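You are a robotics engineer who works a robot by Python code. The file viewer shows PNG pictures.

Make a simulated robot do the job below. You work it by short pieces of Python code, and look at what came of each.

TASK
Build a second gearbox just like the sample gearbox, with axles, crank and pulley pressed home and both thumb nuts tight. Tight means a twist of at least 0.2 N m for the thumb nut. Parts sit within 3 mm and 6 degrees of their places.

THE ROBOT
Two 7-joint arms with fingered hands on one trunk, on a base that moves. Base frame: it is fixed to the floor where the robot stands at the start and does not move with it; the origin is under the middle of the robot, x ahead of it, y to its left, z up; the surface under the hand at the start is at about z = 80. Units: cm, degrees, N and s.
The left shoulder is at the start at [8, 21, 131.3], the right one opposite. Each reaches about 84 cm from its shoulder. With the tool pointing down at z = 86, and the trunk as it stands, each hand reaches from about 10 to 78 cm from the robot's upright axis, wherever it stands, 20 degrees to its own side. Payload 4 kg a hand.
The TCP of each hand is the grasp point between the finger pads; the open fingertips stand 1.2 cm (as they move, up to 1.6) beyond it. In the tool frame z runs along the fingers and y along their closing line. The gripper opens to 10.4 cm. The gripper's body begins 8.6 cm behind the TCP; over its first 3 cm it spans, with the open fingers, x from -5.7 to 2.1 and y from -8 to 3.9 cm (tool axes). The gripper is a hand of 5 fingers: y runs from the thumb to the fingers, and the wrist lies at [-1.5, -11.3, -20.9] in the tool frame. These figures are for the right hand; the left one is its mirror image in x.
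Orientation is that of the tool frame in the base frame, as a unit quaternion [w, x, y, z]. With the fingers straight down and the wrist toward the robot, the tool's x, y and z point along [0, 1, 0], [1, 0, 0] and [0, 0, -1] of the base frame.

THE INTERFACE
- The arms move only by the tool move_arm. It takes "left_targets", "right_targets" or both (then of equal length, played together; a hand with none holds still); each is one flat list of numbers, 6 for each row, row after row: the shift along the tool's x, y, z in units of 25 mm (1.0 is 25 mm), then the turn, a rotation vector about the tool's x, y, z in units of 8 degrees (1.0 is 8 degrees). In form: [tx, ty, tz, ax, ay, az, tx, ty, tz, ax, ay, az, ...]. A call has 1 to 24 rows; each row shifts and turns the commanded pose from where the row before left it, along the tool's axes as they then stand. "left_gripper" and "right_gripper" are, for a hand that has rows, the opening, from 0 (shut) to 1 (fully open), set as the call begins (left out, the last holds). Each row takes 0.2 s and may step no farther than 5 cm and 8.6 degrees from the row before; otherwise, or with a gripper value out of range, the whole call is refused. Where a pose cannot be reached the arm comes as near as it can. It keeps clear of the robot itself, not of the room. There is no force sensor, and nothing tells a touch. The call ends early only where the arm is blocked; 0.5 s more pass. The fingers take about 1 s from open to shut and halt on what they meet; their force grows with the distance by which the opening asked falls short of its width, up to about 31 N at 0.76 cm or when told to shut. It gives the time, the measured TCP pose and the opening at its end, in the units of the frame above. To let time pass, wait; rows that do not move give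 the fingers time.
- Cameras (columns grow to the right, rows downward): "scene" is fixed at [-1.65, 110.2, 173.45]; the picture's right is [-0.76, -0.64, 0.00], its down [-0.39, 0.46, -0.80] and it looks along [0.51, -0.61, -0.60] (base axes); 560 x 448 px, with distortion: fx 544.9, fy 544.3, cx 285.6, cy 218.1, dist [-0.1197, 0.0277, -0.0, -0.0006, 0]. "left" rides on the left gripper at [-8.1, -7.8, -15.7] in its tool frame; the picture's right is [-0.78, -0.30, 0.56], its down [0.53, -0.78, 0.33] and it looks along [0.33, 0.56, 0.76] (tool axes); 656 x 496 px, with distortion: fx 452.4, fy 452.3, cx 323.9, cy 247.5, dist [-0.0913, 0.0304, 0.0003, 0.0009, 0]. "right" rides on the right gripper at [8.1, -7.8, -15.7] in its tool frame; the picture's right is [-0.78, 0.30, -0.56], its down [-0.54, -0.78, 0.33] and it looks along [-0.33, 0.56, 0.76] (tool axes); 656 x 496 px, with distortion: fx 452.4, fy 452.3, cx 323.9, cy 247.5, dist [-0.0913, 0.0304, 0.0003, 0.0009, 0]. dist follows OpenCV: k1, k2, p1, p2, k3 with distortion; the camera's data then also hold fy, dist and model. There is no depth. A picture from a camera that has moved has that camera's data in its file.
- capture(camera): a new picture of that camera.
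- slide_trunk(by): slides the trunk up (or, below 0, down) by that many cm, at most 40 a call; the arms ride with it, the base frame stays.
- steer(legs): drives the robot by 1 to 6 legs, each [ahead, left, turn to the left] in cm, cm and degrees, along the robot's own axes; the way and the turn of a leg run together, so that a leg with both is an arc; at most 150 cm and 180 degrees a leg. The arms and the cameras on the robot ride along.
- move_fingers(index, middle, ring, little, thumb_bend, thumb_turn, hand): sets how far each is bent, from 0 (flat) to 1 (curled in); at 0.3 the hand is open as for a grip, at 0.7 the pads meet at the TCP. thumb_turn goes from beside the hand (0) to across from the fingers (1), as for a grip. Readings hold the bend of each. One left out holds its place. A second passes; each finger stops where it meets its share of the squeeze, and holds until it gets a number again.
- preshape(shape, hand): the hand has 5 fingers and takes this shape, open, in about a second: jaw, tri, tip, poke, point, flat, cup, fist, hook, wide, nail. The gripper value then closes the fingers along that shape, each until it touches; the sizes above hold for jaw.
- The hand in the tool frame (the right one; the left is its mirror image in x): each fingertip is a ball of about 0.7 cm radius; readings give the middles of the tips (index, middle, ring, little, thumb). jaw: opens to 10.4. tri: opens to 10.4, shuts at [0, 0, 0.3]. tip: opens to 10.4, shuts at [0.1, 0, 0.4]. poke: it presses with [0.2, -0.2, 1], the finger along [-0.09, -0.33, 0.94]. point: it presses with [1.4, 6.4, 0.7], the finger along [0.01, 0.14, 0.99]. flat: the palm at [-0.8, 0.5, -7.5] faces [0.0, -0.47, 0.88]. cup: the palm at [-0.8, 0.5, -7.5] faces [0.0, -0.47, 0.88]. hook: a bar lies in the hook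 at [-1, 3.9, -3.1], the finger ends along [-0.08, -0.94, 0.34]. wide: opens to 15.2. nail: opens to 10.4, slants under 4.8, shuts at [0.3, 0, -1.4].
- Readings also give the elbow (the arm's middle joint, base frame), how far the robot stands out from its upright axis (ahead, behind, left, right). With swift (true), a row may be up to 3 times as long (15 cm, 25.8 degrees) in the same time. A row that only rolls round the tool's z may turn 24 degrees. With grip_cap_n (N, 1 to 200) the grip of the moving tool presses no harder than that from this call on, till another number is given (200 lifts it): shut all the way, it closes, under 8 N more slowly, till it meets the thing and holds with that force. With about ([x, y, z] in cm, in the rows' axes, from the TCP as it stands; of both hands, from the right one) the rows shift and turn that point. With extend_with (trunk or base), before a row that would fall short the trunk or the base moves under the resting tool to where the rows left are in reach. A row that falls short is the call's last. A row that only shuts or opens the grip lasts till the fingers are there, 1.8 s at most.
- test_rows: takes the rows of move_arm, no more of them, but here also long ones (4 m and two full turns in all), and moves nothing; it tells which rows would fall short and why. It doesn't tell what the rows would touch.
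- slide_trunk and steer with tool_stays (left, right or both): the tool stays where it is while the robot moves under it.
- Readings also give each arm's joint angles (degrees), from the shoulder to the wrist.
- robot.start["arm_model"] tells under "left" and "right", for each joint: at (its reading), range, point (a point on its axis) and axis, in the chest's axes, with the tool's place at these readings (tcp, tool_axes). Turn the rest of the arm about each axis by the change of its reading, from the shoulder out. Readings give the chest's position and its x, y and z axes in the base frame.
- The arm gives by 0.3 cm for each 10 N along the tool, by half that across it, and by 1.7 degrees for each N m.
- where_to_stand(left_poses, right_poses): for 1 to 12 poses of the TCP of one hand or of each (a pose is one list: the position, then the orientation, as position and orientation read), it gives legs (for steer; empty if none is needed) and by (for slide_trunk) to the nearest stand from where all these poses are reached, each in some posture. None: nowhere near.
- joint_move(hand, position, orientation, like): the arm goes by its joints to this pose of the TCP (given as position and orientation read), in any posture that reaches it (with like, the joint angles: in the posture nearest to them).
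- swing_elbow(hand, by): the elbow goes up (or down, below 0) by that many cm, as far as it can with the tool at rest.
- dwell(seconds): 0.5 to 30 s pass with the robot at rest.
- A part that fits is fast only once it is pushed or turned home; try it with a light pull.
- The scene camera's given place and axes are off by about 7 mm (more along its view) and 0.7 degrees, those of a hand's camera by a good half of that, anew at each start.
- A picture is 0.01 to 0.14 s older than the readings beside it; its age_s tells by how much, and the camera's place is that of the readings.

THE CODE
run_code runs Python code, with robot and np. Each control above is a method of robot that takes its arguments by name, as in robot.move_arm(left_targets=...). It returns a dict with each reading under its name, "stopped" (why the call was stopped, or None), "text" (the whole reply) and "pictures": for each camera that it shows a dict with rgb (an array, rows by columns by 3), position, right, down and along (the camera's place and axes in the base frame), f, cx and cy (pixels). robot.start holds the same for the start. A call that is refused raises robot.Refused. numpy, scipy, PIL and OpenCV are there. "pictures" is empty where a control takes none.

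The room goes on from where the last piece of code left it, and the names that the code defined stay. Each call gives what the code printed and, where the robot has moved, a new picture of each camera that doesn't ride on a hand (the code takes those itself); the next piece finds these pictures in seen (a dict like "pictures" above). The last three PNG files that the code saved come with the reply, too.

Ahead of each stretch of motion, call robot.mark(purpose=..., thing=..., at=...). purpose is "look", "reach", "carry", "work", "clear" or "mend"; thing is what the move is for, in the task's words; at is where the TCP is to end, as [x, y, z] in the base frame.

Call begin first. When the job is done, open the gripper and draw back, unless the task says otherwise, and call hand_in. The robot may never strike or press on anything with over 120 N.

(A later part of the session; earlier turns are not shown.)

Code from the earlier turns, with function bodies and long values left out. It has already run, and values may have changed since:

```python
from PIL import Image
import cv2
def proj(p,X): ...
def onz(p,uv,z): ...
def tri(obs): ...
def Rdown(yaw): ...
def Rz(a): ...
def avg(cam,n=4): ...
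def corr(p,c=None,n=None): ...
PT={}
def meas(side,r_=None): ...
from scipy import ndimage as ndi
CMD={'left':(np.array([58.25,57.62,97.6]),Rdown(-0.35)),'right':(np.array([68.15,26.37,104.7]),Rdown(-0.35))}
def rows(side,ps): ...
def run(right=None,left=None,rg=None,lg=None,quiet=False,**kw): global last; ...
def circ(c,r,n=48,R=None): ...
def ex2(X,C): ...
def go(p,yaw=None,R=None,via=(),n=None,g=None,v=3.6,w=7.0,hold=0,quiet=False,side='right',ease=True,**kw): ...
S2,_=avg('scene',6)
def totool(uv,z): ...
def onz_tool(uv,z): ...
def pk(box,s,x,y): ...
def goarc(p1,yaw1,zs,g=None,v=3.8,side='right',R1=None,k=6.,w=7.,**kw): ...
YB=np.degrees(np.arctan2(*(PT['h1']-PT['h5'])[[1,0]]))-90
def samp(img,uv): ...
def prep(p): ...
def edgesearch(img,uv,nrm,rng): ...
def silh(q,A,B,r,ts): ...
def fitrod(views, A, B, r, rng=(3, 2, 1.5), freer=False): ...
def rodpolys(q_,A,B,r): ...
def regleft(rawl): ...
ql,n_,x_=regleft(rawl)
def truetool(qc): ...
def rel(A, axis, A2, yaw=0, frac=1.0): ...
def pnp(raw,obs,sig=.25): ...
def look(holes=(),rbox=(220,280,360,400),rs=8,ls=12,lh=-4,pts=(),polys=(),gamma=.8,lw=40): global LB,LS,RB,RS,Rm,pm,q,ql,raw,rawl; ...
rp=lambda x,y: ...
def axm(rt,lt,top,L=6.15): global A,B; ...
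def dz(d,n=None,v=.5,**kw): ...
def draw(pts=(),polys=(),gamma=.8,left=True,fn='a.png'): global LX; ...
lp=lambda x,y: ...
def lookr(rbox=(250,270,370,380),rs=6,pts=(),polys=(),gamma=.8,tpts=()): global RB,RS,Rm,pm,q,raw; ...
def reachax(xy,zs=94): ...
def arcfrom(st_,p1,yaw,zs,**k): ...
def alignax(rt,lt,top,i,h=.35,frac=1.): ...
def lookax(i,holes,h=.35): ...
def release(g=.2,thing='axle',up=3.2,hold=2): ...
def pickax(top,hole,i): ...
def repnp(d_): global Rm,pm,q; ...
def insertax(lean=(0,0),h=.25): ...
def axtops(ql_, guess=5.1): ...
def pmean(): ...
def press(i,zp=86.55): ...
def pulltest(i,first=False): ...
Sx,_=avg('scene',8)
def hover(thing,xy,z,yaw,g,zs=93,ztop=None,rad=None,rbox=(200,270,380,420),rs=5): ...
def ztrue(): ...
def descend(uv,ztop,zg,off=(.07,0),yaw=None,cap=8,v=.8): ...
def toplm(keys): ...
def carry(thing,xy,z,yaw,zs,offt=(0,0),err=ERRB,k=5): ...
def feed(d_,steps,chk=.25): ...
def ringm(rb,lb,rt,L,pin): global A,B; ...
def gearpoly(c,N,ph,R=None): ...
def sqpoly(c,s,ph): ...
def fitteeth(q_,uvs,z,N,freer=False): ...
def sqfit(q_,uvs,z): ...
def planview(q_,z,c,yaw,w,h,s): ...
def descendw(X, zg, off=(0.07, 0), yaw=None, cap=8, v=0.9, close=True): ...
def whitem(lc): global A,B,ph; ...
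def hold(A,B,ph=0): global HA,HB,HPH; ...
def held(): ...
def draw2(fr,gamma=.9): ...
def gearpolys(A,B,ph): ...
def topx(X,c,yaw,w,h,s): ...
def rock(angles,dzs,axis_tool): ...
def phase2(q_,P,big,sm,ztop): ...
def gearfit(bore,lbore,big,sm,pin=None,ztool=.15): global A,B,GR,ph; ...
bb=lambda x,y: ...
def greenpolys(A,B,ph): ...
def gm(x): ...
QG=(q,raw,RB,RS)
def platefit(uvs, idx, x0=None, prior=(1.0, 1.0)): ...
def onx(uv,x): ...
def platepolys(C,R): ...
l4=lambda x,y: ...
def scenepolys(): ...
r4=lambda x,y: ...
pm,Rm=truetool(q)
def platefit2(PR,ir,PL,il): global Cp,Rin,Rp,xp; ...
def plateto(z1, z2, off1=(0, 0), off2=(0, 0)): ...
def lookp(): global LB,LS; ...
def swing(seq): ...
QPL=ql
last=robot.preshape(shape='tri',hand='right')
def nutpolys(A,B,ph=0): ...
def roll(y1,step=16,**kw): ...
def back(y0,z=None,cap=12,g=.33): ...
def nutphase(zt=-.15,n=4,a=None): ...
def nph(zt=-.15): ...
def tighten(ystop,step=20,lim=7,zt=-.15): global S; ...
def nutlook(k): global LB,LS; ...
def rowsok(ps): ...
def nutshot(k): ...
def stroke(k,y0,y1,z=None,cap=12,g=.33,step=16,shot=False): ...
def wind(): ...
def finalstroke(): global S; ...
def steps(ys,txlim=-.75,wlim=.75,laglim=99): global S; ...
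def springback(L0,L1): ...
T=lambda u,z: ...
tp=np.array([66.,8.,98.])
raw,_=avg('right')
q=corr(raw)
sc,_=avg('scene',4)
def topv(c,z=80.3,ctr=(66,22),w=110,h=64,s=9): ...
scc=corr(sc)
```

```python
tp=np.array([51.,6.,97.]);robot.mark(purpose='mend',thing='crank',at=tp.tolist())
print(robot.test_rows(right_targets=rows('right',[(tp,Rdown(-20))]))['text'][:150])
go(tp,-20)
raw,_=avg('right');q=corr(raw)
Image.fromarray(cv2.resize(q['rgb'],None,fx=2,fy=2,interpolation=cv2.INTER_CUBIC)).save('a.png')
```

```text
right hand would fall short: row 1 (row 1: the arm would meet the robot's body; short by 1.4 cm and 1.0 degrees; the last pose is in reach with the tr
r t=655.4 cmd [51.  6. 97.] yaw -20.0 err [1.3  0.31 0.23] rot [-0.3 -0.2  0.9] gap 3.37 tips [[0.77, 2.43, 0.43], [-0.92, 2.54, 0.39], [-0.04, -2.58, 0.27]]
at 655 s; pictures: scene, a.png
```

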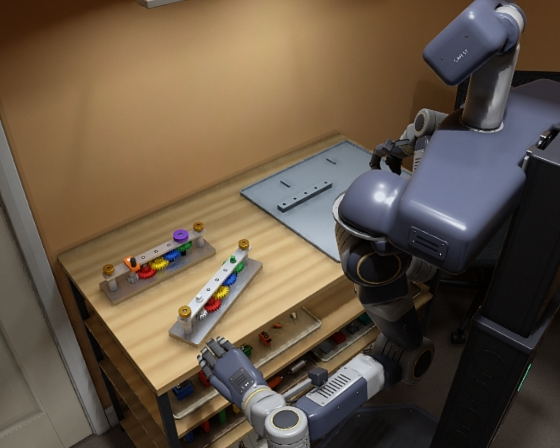

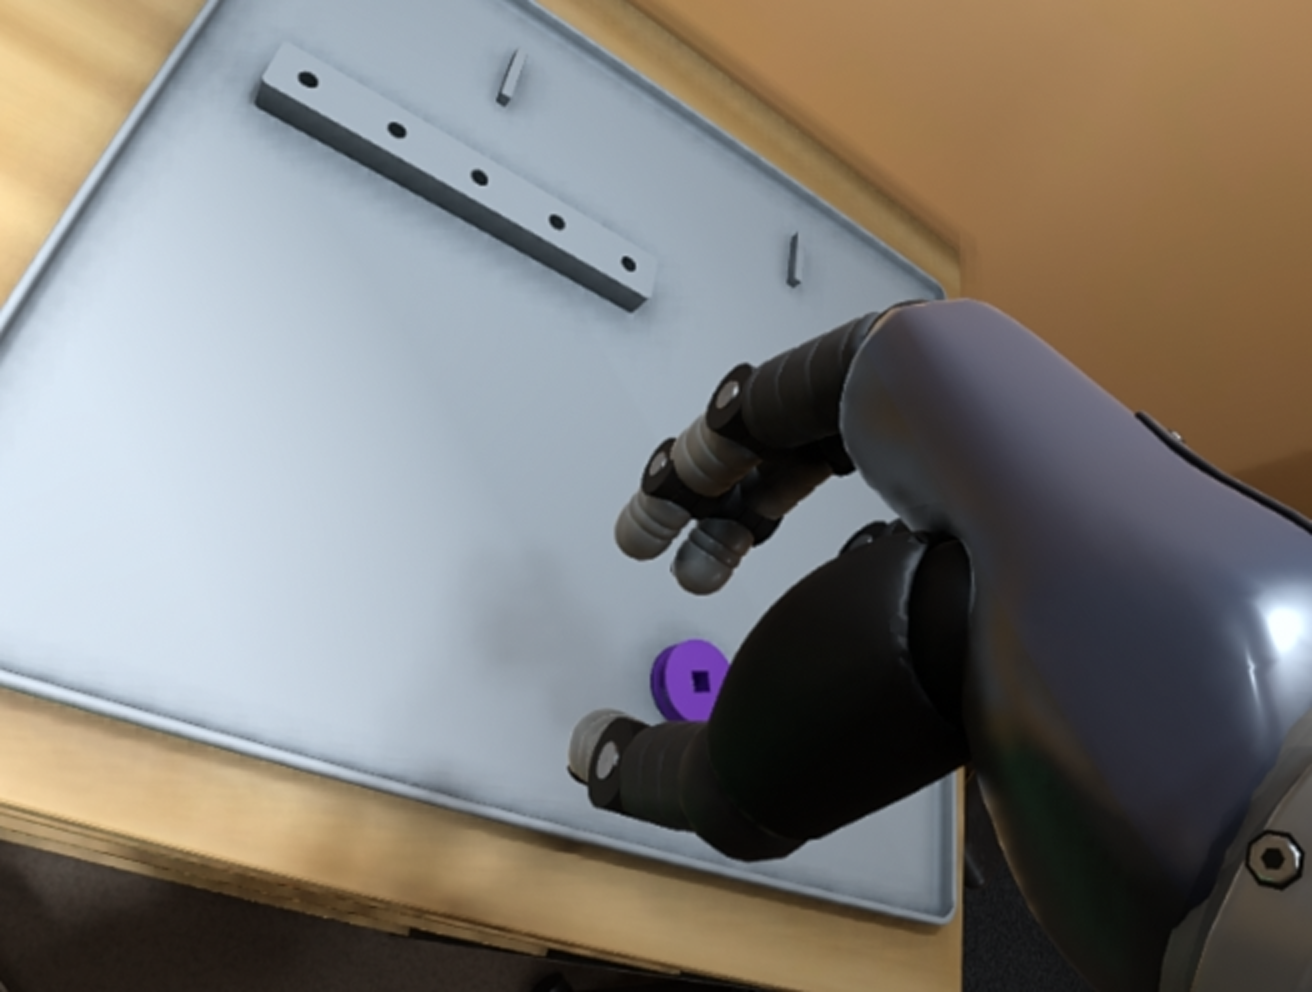

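```python
print(last['text'][:200]);sc,_=avg('scene',8);rawl,_=avg('left',8)
for k in ('S0','S1','S2','Sx'): print(k,globals()[k]['rgb'].shape,globals()[k].get('cam'))
def nrm(a): a=a.astype(float);return a/np.median(a.reshape(-1,3),0)
ref=Sx['rgb'] if Sx['rgb'].shape==sc['rgb'].shape else S2['rgb']
d=np.abs(nrm(sc['rgb'])-nrm(ref)).sum(2)
Image.fromarray(cv2.resize(np.hstack([sc['rgb'],ref]),None,fx=1.6,fy=1.6,interpolation=cv2.INTER_CUBIC)).save('a.png')
Image.fromarray(cv2.resize(np.clip(d*150,0,255).astype(np.uint8),None,fx=2,fy=2)).save('b.png')
Image.fromarray(cv2.resize(np.hstack([rawl['rgb'][60:,290:],QPL['rgb'][60:,290:]]),None,fx=2.2,fy=2.2,interpolation=cv2.INTER_CUBIC)).save('c.png')
```

```text
time_s: 655.4
left_position: [45.64, 67.73, 88.96]
left_orientation: [0.338, 0.696, 0.629, 0.07]
left_finger_gap: 10.37
left_shape: jaw
left_bend: [0.3, 0.3, 0.3, 0.3, 0.3, 0.97]
left_fingertips: [[-0
S0 (448, 560, 3) scene
S1 (448, 560, 3) scene
S2 (448, 560, 3) scene
Sx (448, 560, 3) scene
at 655 s; pictures: a.png, b.png, c.png
```

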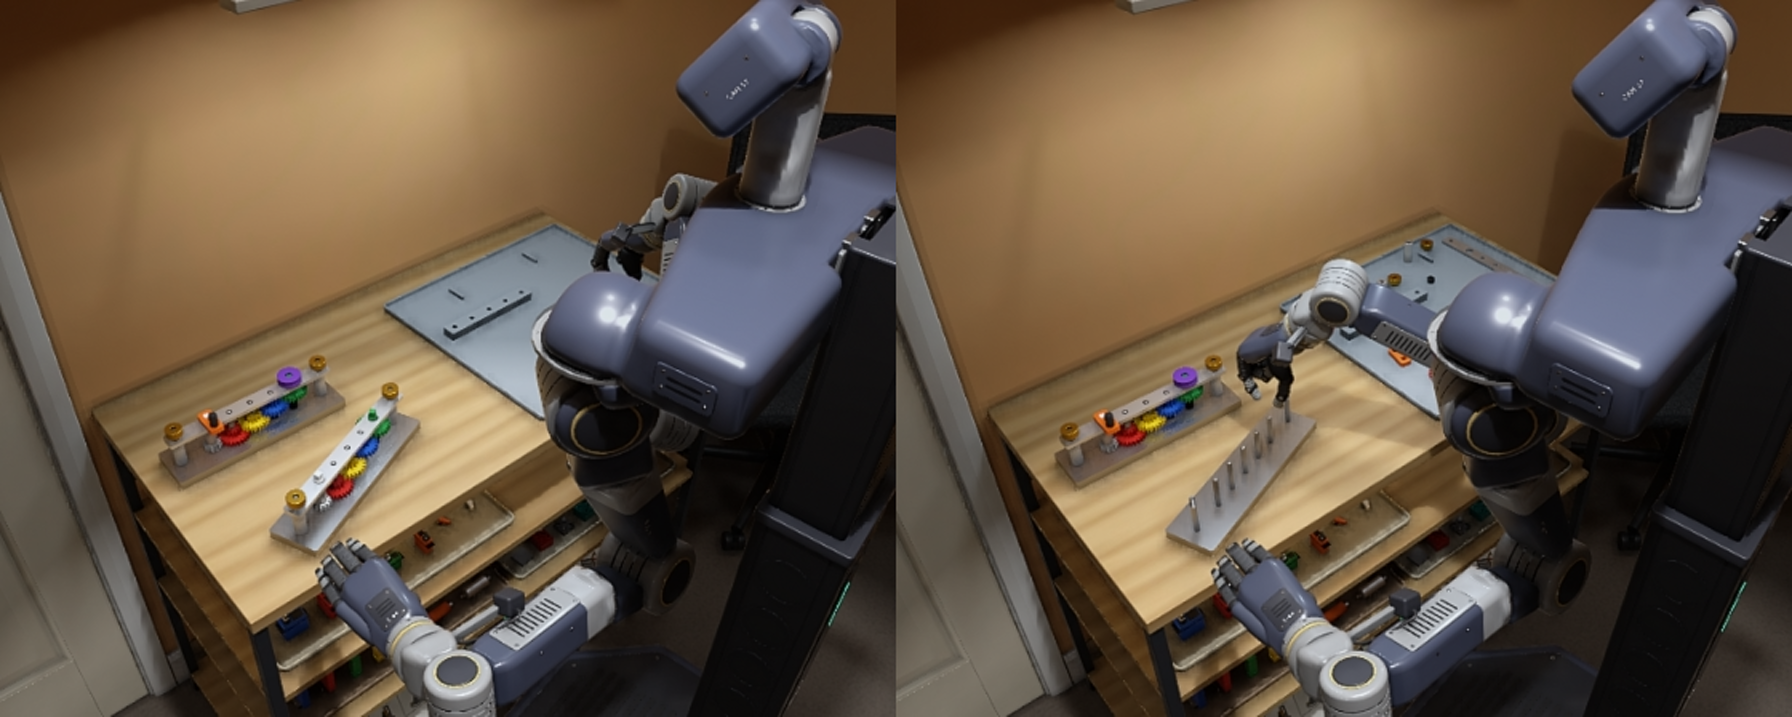

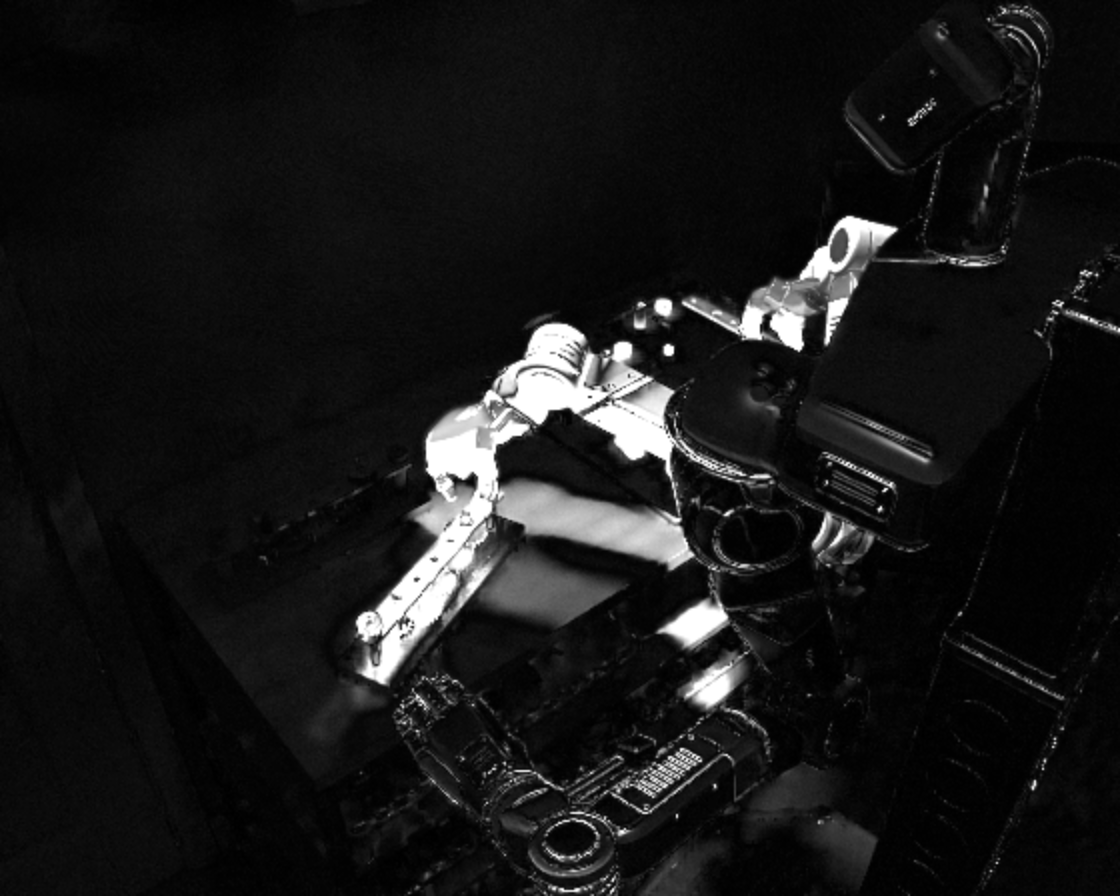

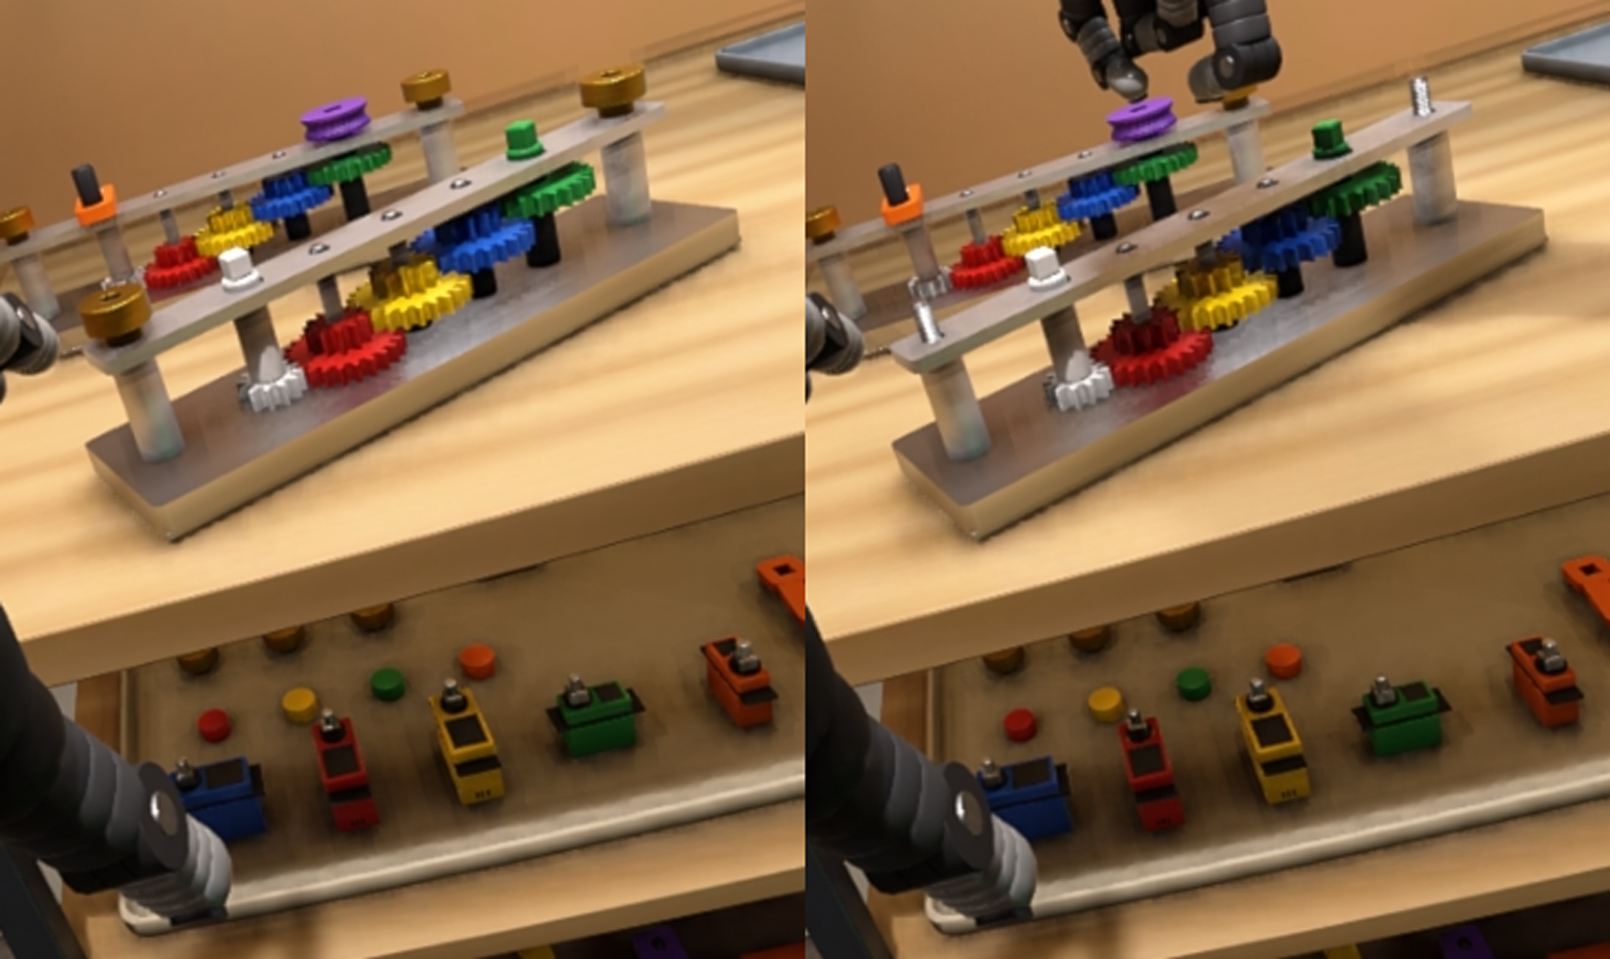

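```python
print([l for l in last['text'].split('\n') if 'short' in l or 'stop' in l]);print(meas('right'))
QT2=q
Image.fromarray(np.vstack([topv(corr(sc)),topv(q)])).save('a.png')
```

```text
["right hand out of reach, approached as far as the arm can: row 5 (row 5: the arm would meet the robot's body; short by 1.4 cm and 1.0 degrees)"]
(array([52.3 ,  6.31, 97.23]), array([[ 0.33,  0.95,  0.  ],
       [ 0.95, -0.33, -0.  ],
       [-0.  ,  0.  , -1.  ]]))
at 655 s; pictures: a.png
```

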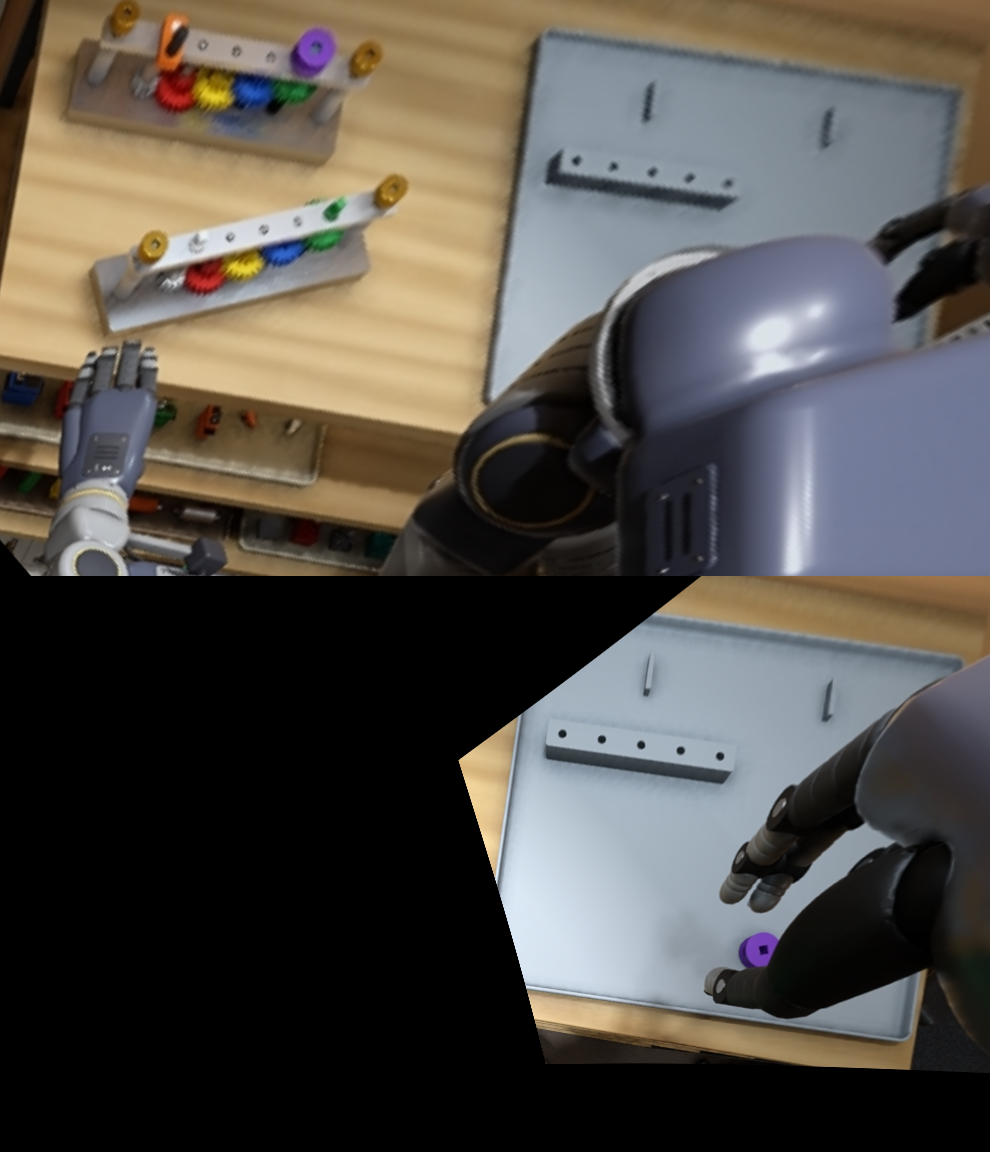

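```python
def br(a,g=.45): return ((a/255.)**g*255).astype(np.uint8)
Image.fromarray(cv2.resize(br(sc['rgb'][230:448,230:560]),None,fx=4,fy=4,interpolation=cv2.INTER_CUBIC)).save('a.png')
Image.fromarray(np.hstack([br(rawl['rgb']),br(QT2['rgb'])])).save('b.png')
print(last['text'][-700:])
```

```text
, 0.96, 0.58, 1.0]
right_fingertips: [[0.77, 2.43, 0.43], [-0.92, 2.54, 0.39], [-2.55, -0.68, -5.59], [-3.6, -0.8, -6.23], [-0.04, -2.58, 0.27]]
right_joint angles: [-59.9, 29.1, 84.6, 144.3, -20.7, -106.3, -28.4]
right_elbow: [32.49, 26.46, 95.16]
right hand out of reach, approached as far as the arm can: row 5 (row 5: the arm would meet the robot's body; short by 1.4 cm and 1.0 degrees)
right joints allow a turn about the tool's z of: [230.0, -10.0]
trunk travel left (down, up): [-58.8, 25.2]
robot x, y, heading: [19.41, 33.94, -0.4]
stands out: [38.9, 27.0, 47.9, 33.9]
chest position: [19.43, 33.86, 121.28]
chest axes: [[1.0, -0.0044, -0.001], [0.0044, 1.0, -0.0005], [0.001, 0.0005, 1.0]]
at 655 s; pictures: a.png, b.png
```

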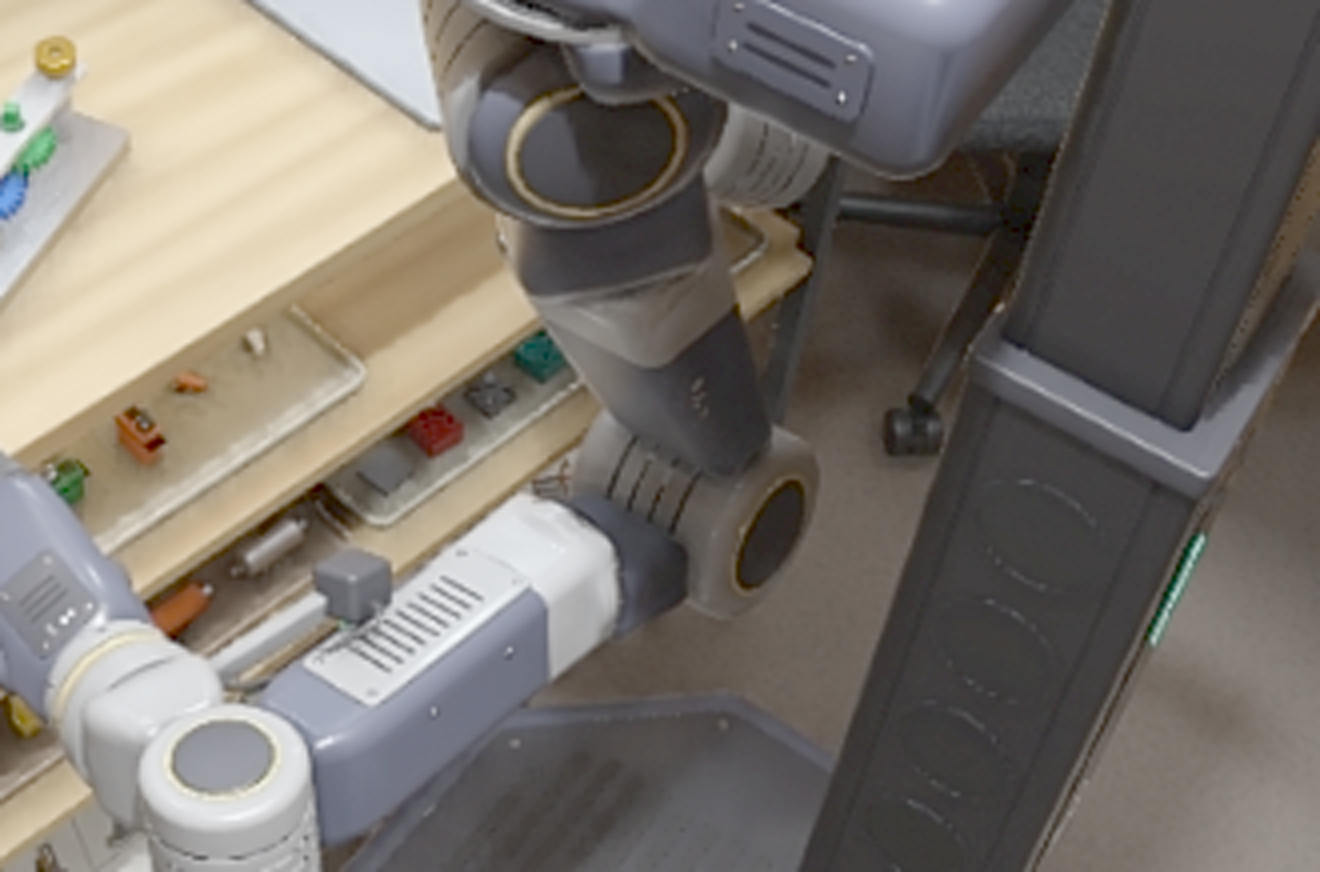

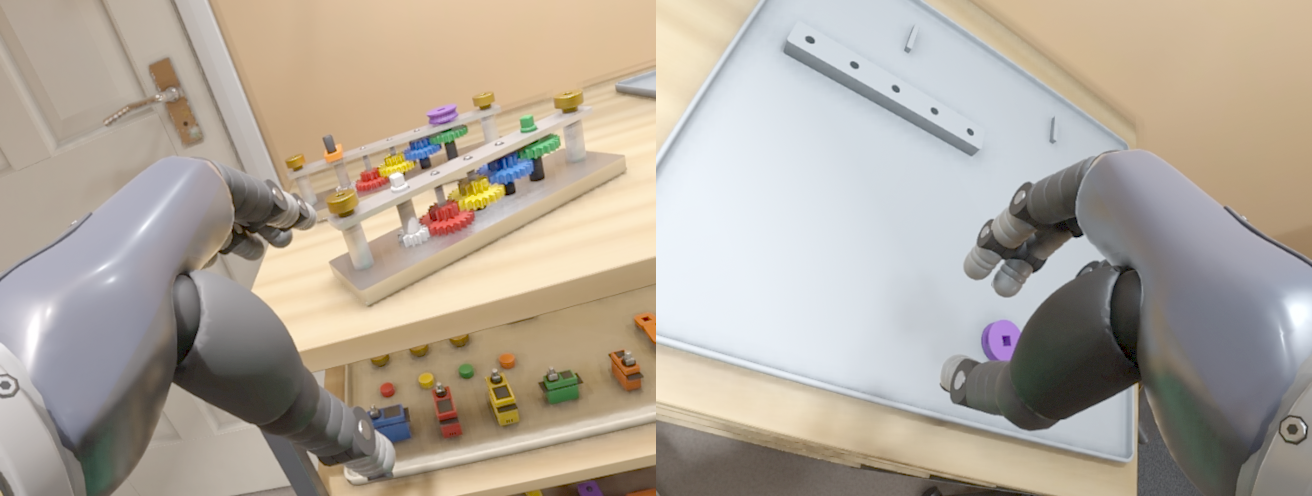

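```python
Xp=onz(QT2,np.array([701/2,681/2]),81.4);print(Xp)
tp=np.r_[Xp[:2],85.5];robot.mark(purpose='reach',thing='pulley',at=tp.tolist())
go(tp,-8,g=.5)
lookr(rbox=(190,230,400,430),rs=5);Image.fromarray(q['rgb']).save('b.png')
```

```text
[56.17 -7.02 81.4 ]
r t=657.2 cmd [56.17 -7.02 85.5 ] yaw -8.0 err [1.59 0.37 0.13] rot [-0.3 -0.3  1.2] gap 5.08 tips [[0.88, 3.28, 0.35], [-0.85, 3.21, 0.44], [-0.02, -3.44, 0.32]] 
pm [57.73 -6.8  85.69]
at 657 s; pictures: scene, a.png, b.png
```

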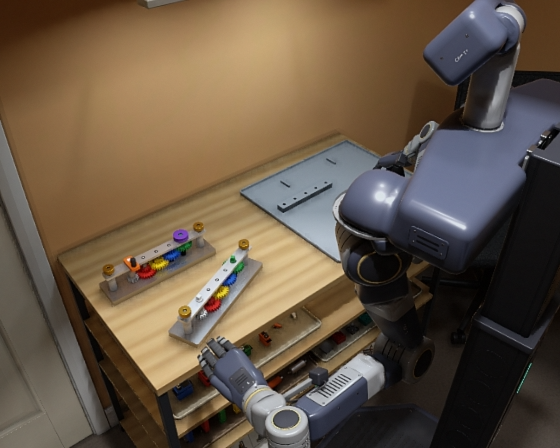

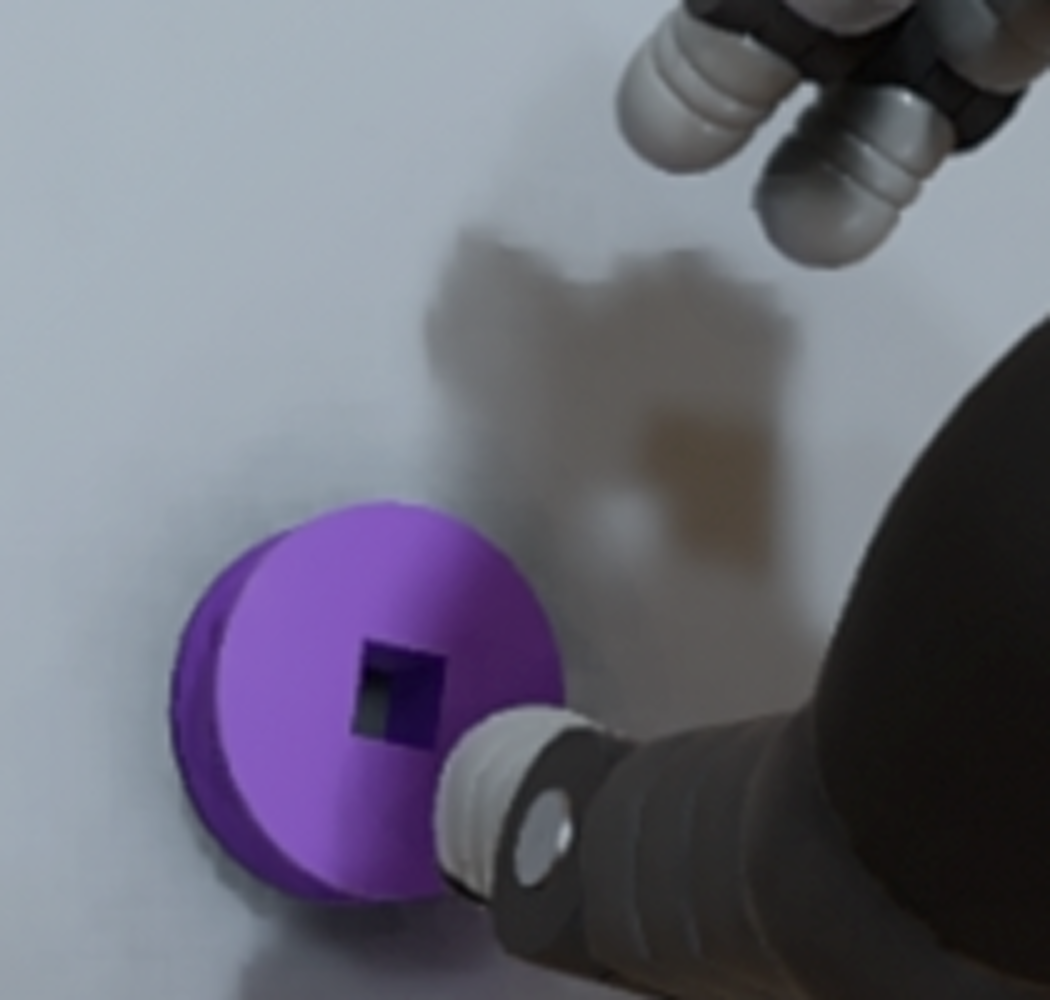

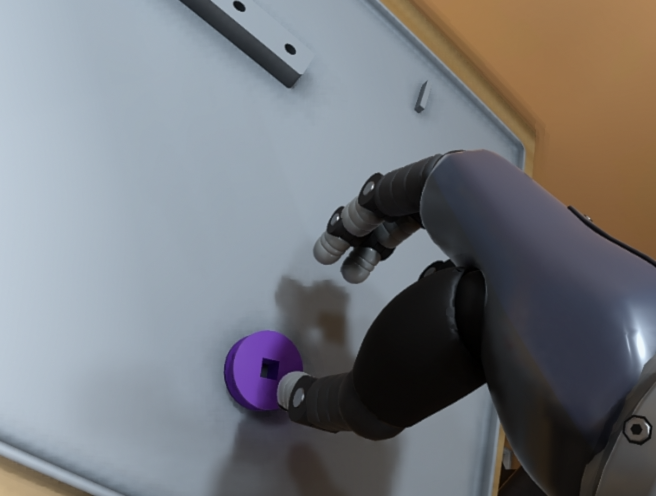

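```python
c,R=CMD['right'];CMD['right']=(c+[1.48,.2,.05],Rz(.9)@R)
zt=ztrue();T=lambda u,z:onz_tool(rp(*u),zt-80.25-z)
hc=[(364,639),(447,657),(434,750),(351,733)]
for h in (1.1,1.2,1.3):
    X=np.array([T(u,h) for u in hc]);cc=X.mean(0);a=np.arctan2(*(X-cc)[:,[1,0]].T)
    print(h,cc,np.linalg.norm(X-np.roll(X,1,0),axis=1),'ang',np.degrees(np.angle(np.exp(4j*a).mean()))/4,'corner top',X[1],'bottom',T((393,675),0),'r',[np.linalg.norm(T(u,h)-cc).round(2) for u in [(390,502),(217,680),(565,700),(390,897)]],'rb',np.linalg.norm((T((172,700),0)-cc)[:2]).round(2))
Cq,phq,sq=sqfit(q,[rp(*u) for u in hc],81.45);print(Cq,phq,sq)
# the green square's angle, from the picture taken while tightening
qg,rawg,RBg,RSg=QG
Image.fromarray(np.hstack([planview(qg,87.97,PT['g'][:2]+[.07,.0],YB,3,3,200),planview(q,81.45,Cq[:2],phq,3,3,200)])).save('b.png')
```

```text
1.1 [-0.27 -1.67  4.27] [0.91 0.92 0.92 0.9 ] ang 29.941837277237777 corner top [-0.6  -1.1   4.27] bottom [-0.58 -1.15  5.37] r [np.float64(1.89), np.float64(1.9), np.float64(1.88), np.float64(1.89)] rb 1.9
1.2 [-0.23 -1.7   4.17] [0.9  0.92 0.91 0.9 ] ang 29.941837277237777 corner top [-0.55 -1.14  4.17] bottom [-0.58 -1.15  5.37] r [np.float64(1.88), np.float64(1.89), np.float64(1.87), np.float64(1.88)] rb 1.85
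1.3 [-0.19 -1.73  4.07] [0.9  0.91 0.91 0.89] ang 29.941837277237756 corner top [-0.51 -1.17  4.07] bottom [-0.58 -1.15  5.37] r [np.float64(1.87), np.float64(1.88), np.float64(1.86), np.float64(1.87)] rb 1.8
[56.05 -6.87 81.45] 8.182701246776638 0.9116193290695096
at 657 s; pictures: b.png
```

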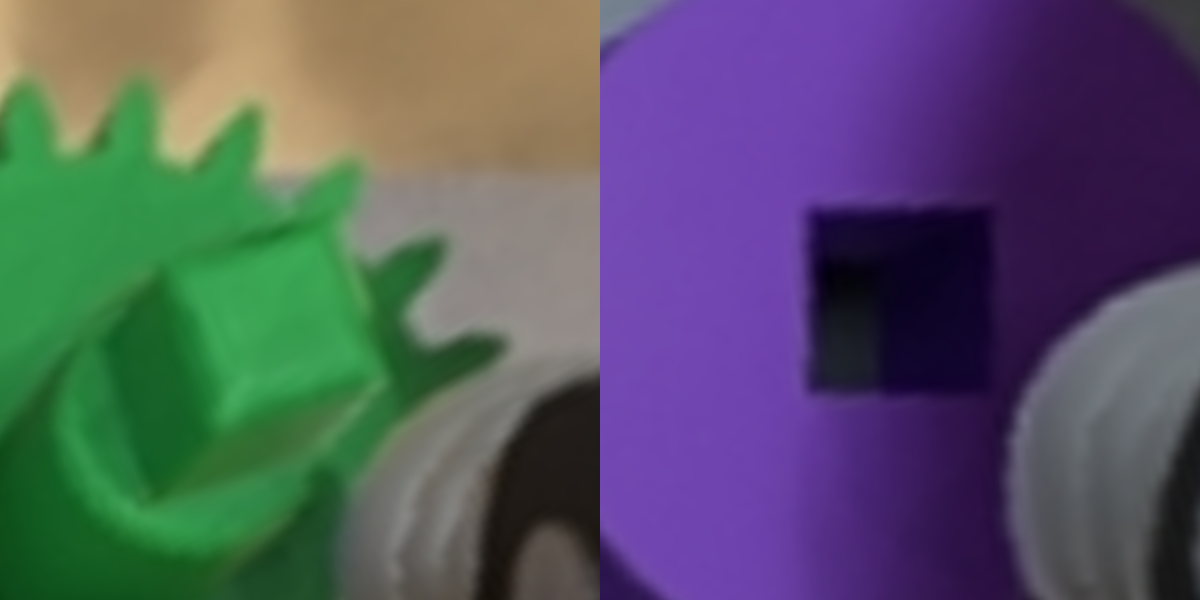

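```python
X=np.array([onz_tool(pk((0,100),2,*u),.28) for u in [(376,389),(421,382),(429,423),(384,431)]]);cc=X.mean(0);a=np.arctan2(*(X-cc)[:,[1,0]].T)
print('green square',(80-(np.degrees(np.angle(np.exp(4j*a).mean()))/4-45))%90)
c,R=CMD['right'];p=c+R@[-.25,-1.69+.05,0]-[0,0,4.03]
robot.mark(purpose='reach',thing='pulley',at=p.tolist())
run(right=[(c+(p-c)*[min(1,2.2*f),min(1,2.2*f),f],R) for f in (.15,.35,.6,.8,.93,1)])
run(right=[(p,R)]*7,rg=0,grip_cap_n=10)
lookr(rbox=(230,230,410,400),rs=4);im0=np.array(Image.open('a.png'))
robot.mark(purpose='carry',thing='pulley',at=[69.5,44.9,90.4])
run(right=[(p+[0,0,z],R) for z in (.4,1.,1.3,1.3,1.3)])
lookr(rbox=(230,230,410,400),rs=4);Image.fromarray(np.hstack([im0,np.array(Image.open('a.png'))])).save('a.png')
```

```text
green square 29.085295271785412
r t=658.9 cmd [55.99 -6.87 81.52] yaw -7.1 err [0.12 0.3  0.19] rot [-0.3 -0.3  0.3] gap 5.08 tips [[0.88, 3.28, 0.35], [-0.85, 3.21, 0.44], [-0.02, -3.44, 0.32]] 
r t=661.1 cmd [55.99 -6.87 81.52] yaw -7.1 err [0.12 0.31 0.21] rot [-0.3 -0.3  0.3] gap 3.16 tips [[0.99, 2.18, 0.44], [-0.94, 2.22, 0.33], [-0.02, -2.34, 0.26]] 
pm [55.99 -6.74 81.67]
r t=662.5 cmd [55.99 -6.87 82.82] yaw -7.1 err [0.1  0.17 0.2 ] rot [-0.3 -0.3  0.1] gap 3.16 tips [[0.99, 2.18, 0.44], [-0.94, 2.22, 0.33], [-0.02, -2.34, 0.26]] 
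pm [56.09 -6.74 83.  ]
at 662 s; pictures: scene, a.png
```

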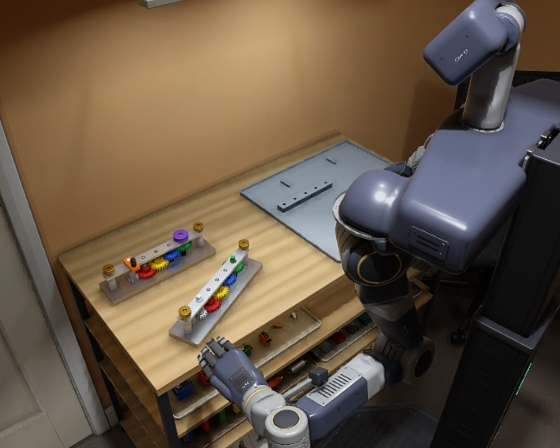

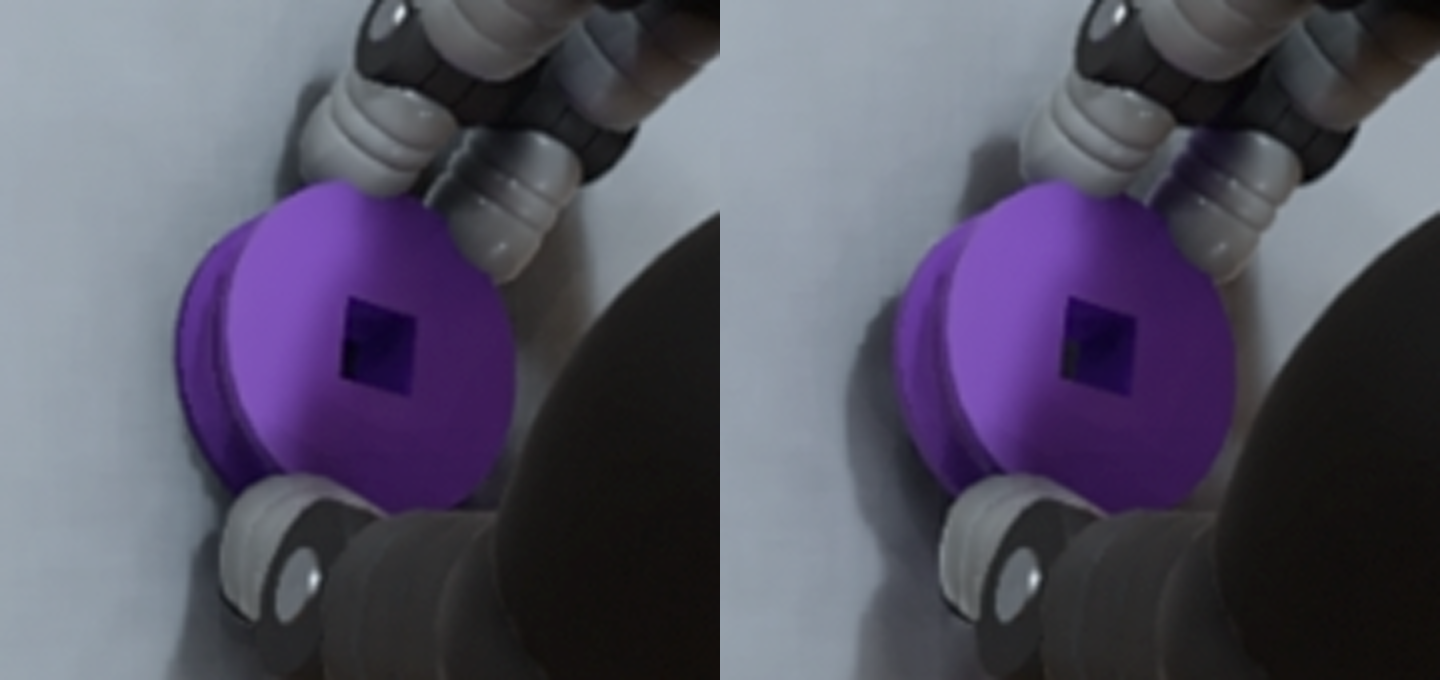

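```python
def shiftof(a,b,box):
    g=lambda x:cv2.cvtColor(x['rgb'][box[1]:box[3],box[0]:box[2]],cv2.COLOR_RGB2GRAY).astype(np.float32)
    A_,B_=g(a),g(b);A_=(A_-A_.mean())/A_.std();B_=(B_-B_.mean())/B_.std()
    W=np.eye(2,3,dtype=np.float32);cc,W=cv2.findTransformECC(A_,B_,W,cv2.MOTION_EUCLIDEAN,(3,100,1e-5),None,1);return cc,W[:,2].round(2),np.degrees(np.arctan2(W[1,0],W[0,0])).round(1)
P0=raw
hc=[(1069-720,296),(1137-720,316),(1132-720,396),(1061-720,378)]
X=np.array([onz_tool(rp(*u),.27) for u in hc]);hcT=X.mean(0);a=np.arctan2(*(X-hcT)[:,[1,0]].T);angT=np.degrees(np.angle(np.exp(4j*a).mean()))/4-45;print(hcT,angT)
y1=(29.0+angT+45)%90-45;print('place yaw',y1)
go([60.,10.,84.2],0,v=3.0)
lookr(rbox=(230,230,410,400),rs=4);print(shiftof(P0,raw,(308,297,342,336)))
```

```text
[-0.14  0.24  0.27] -15.811322751578277
place yaw 13.188677248421726
r t=664.2 cmd [60.  10.  84.2] yaw -0.0 err [ 0.11  0.14 -0.05] rot [-0.2 -0.3  0.5] gap 3.13 tips [[0.99, 2.18, 0.44], [-0.9, 2.19, 0.27], [-0.02, -2.34, 0.26]] 
pm [60.02 10.11 84.21]
(0.7367392418036208, array([-2.66,  4.49], dtype=float32), np.float32(-16.6))
at 664 s; pictures: scene, a.png
```

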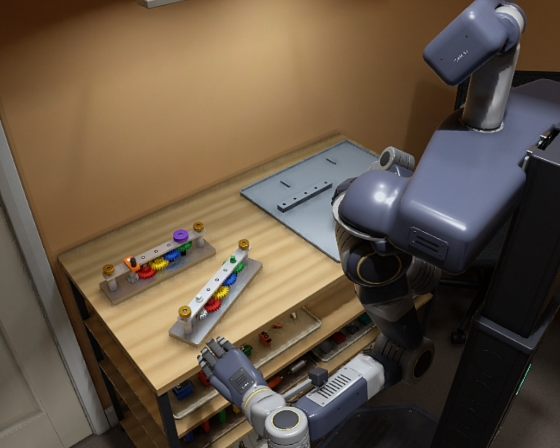

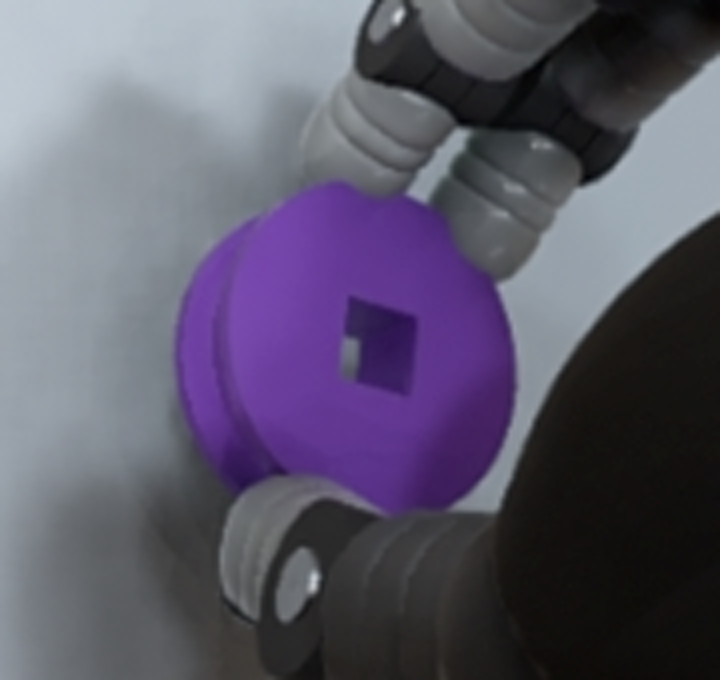

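```python
tp=np.r_[PT['g'][:2],90.4]-Rdown(y1)@(hcT*[1,1,0])-np.array([-.3,.1,0])
robot.mark(purpose='carry',thing='pulley',at=tp.tolist())
go(tp,y1,via=[([62.5,20,86.5],4),([66,32,90.6],9),([68.7,41.5,91.3],12)],v=3.2)
look(rbox=(100,170,400,400),rs=3,ls=10,lh=-1.5,lw=40,pts=[PT[k] for k in ('t3','t4','g')])
```

```text
r t=667.6 cmd [69.23 44.99 90.4 ] yaw 13.2 err [-0.3   0.31 -0.03] rot [-0.3 -0.4  0. ] gap 3.13 tips [[0.99, 2.18, 0.44], [-0.9, 2.19, 0.27], [-0.02, -2.34, 0.26]] 
pm [68.94 45.18 90.43] left reg 9
at 668 s; pictures: scene, a.png
```

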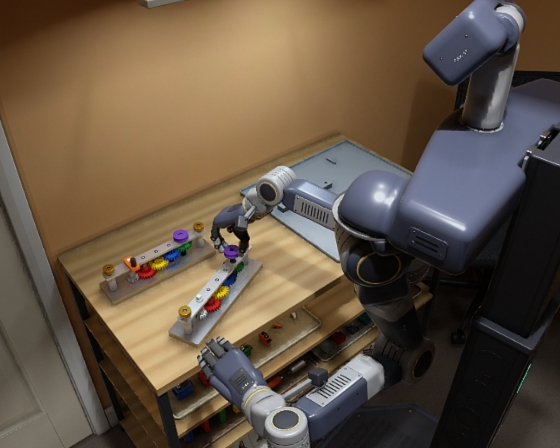

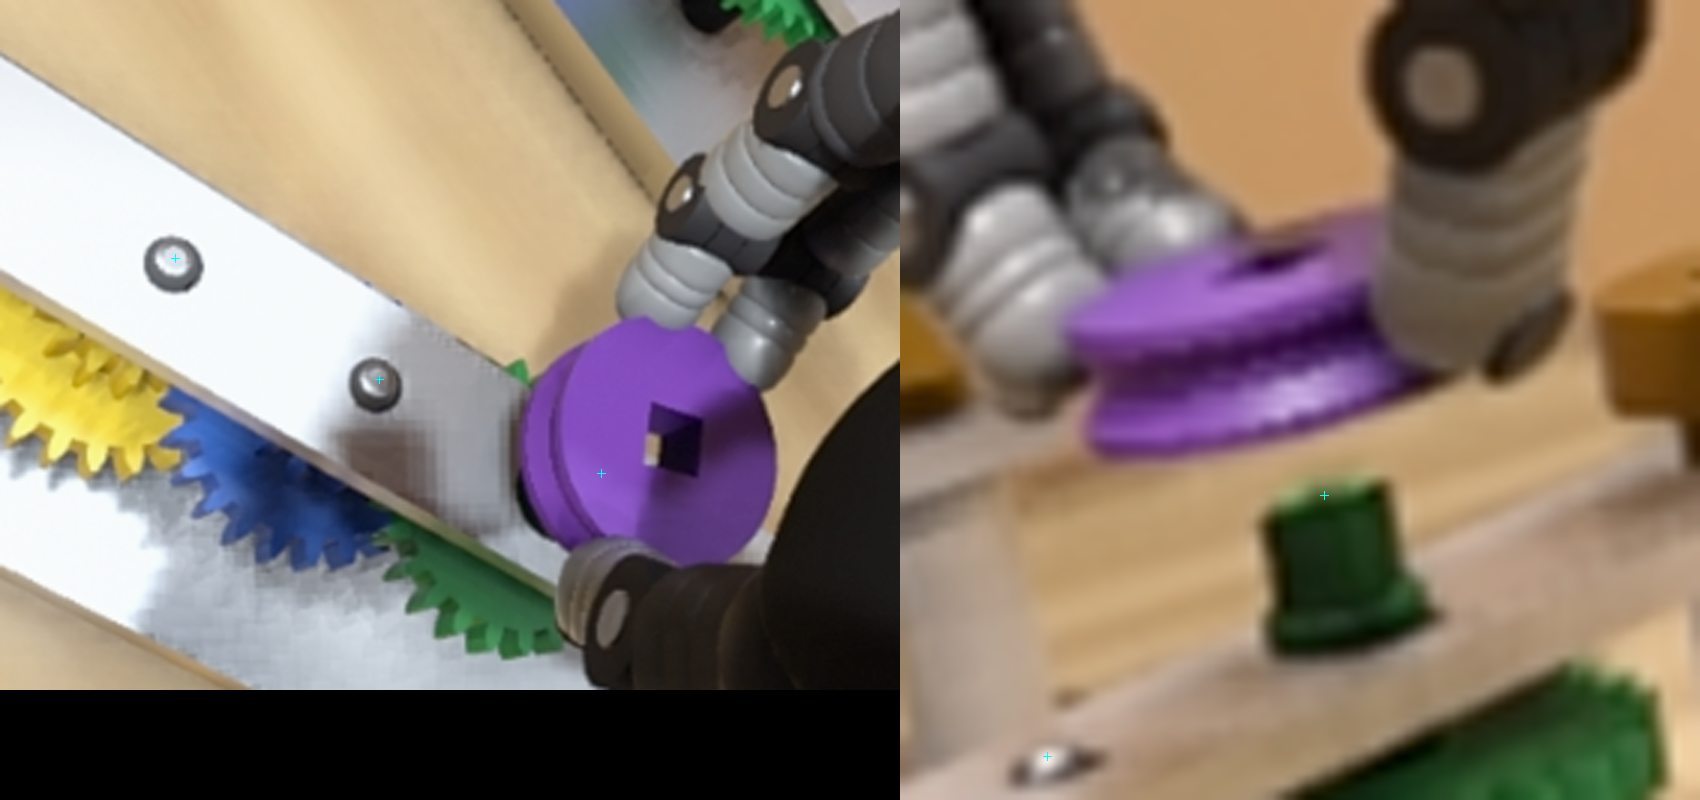

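```python
repnp({'t3':(174,259),'t4':(377,379)})
hc=[(651,403),(703,418),(699,477),(645,464)]
B,e=tri([(q,np.mean([rp(*u) for u in hc],0)),(ql,lp(1275,262))]);print(B-PT['g'],e,Rm.T@(B-pm))
_,php,_=sqfit(q,[rp(*u) for u in hc],B[2]);print('pulley square',php)
gt=fitteeth(q,[rp(*u) for u in [(379,541),(386,571),(408,607),(437,634),(474,650),(515,655),(553,650),(521,362)]],85.5,24);print(gt)
def pulpolys(A,B,ph): return [circ(B,1.89),circ(A,1.89),sqpoly(B,.91,ph)]
A=B-[0,0,1.16]
draw([PT['g']],pulpolys(A,B,php)+[sqpoly(PT['g'],.87,29),sqpoly(PT['g']-[0,0,.95],.87,29),gearpoly(PT['g']-[0,0,2.47],24,29+7.5)])
```

```text
pnp [ 0.02 -0.01 -0.01  0.    0.01  0.01] [[-0.0, -0.1], [0.1, 0.1]] pm [68.95 45.17 90.46]
[-0.02  0.08  2.24] [[0.0, 0.0], [-0.0, 0.0]] [-0.13  0.2   0.24]
pulley square 29.21411818096844
(array([68.99, 45.2 , 85.5 ]), np.float64(7.014397552682085), np.float64(2.58735091057944), np.float64(0.629390432397166))
at 668 s; pictures: a.png
```

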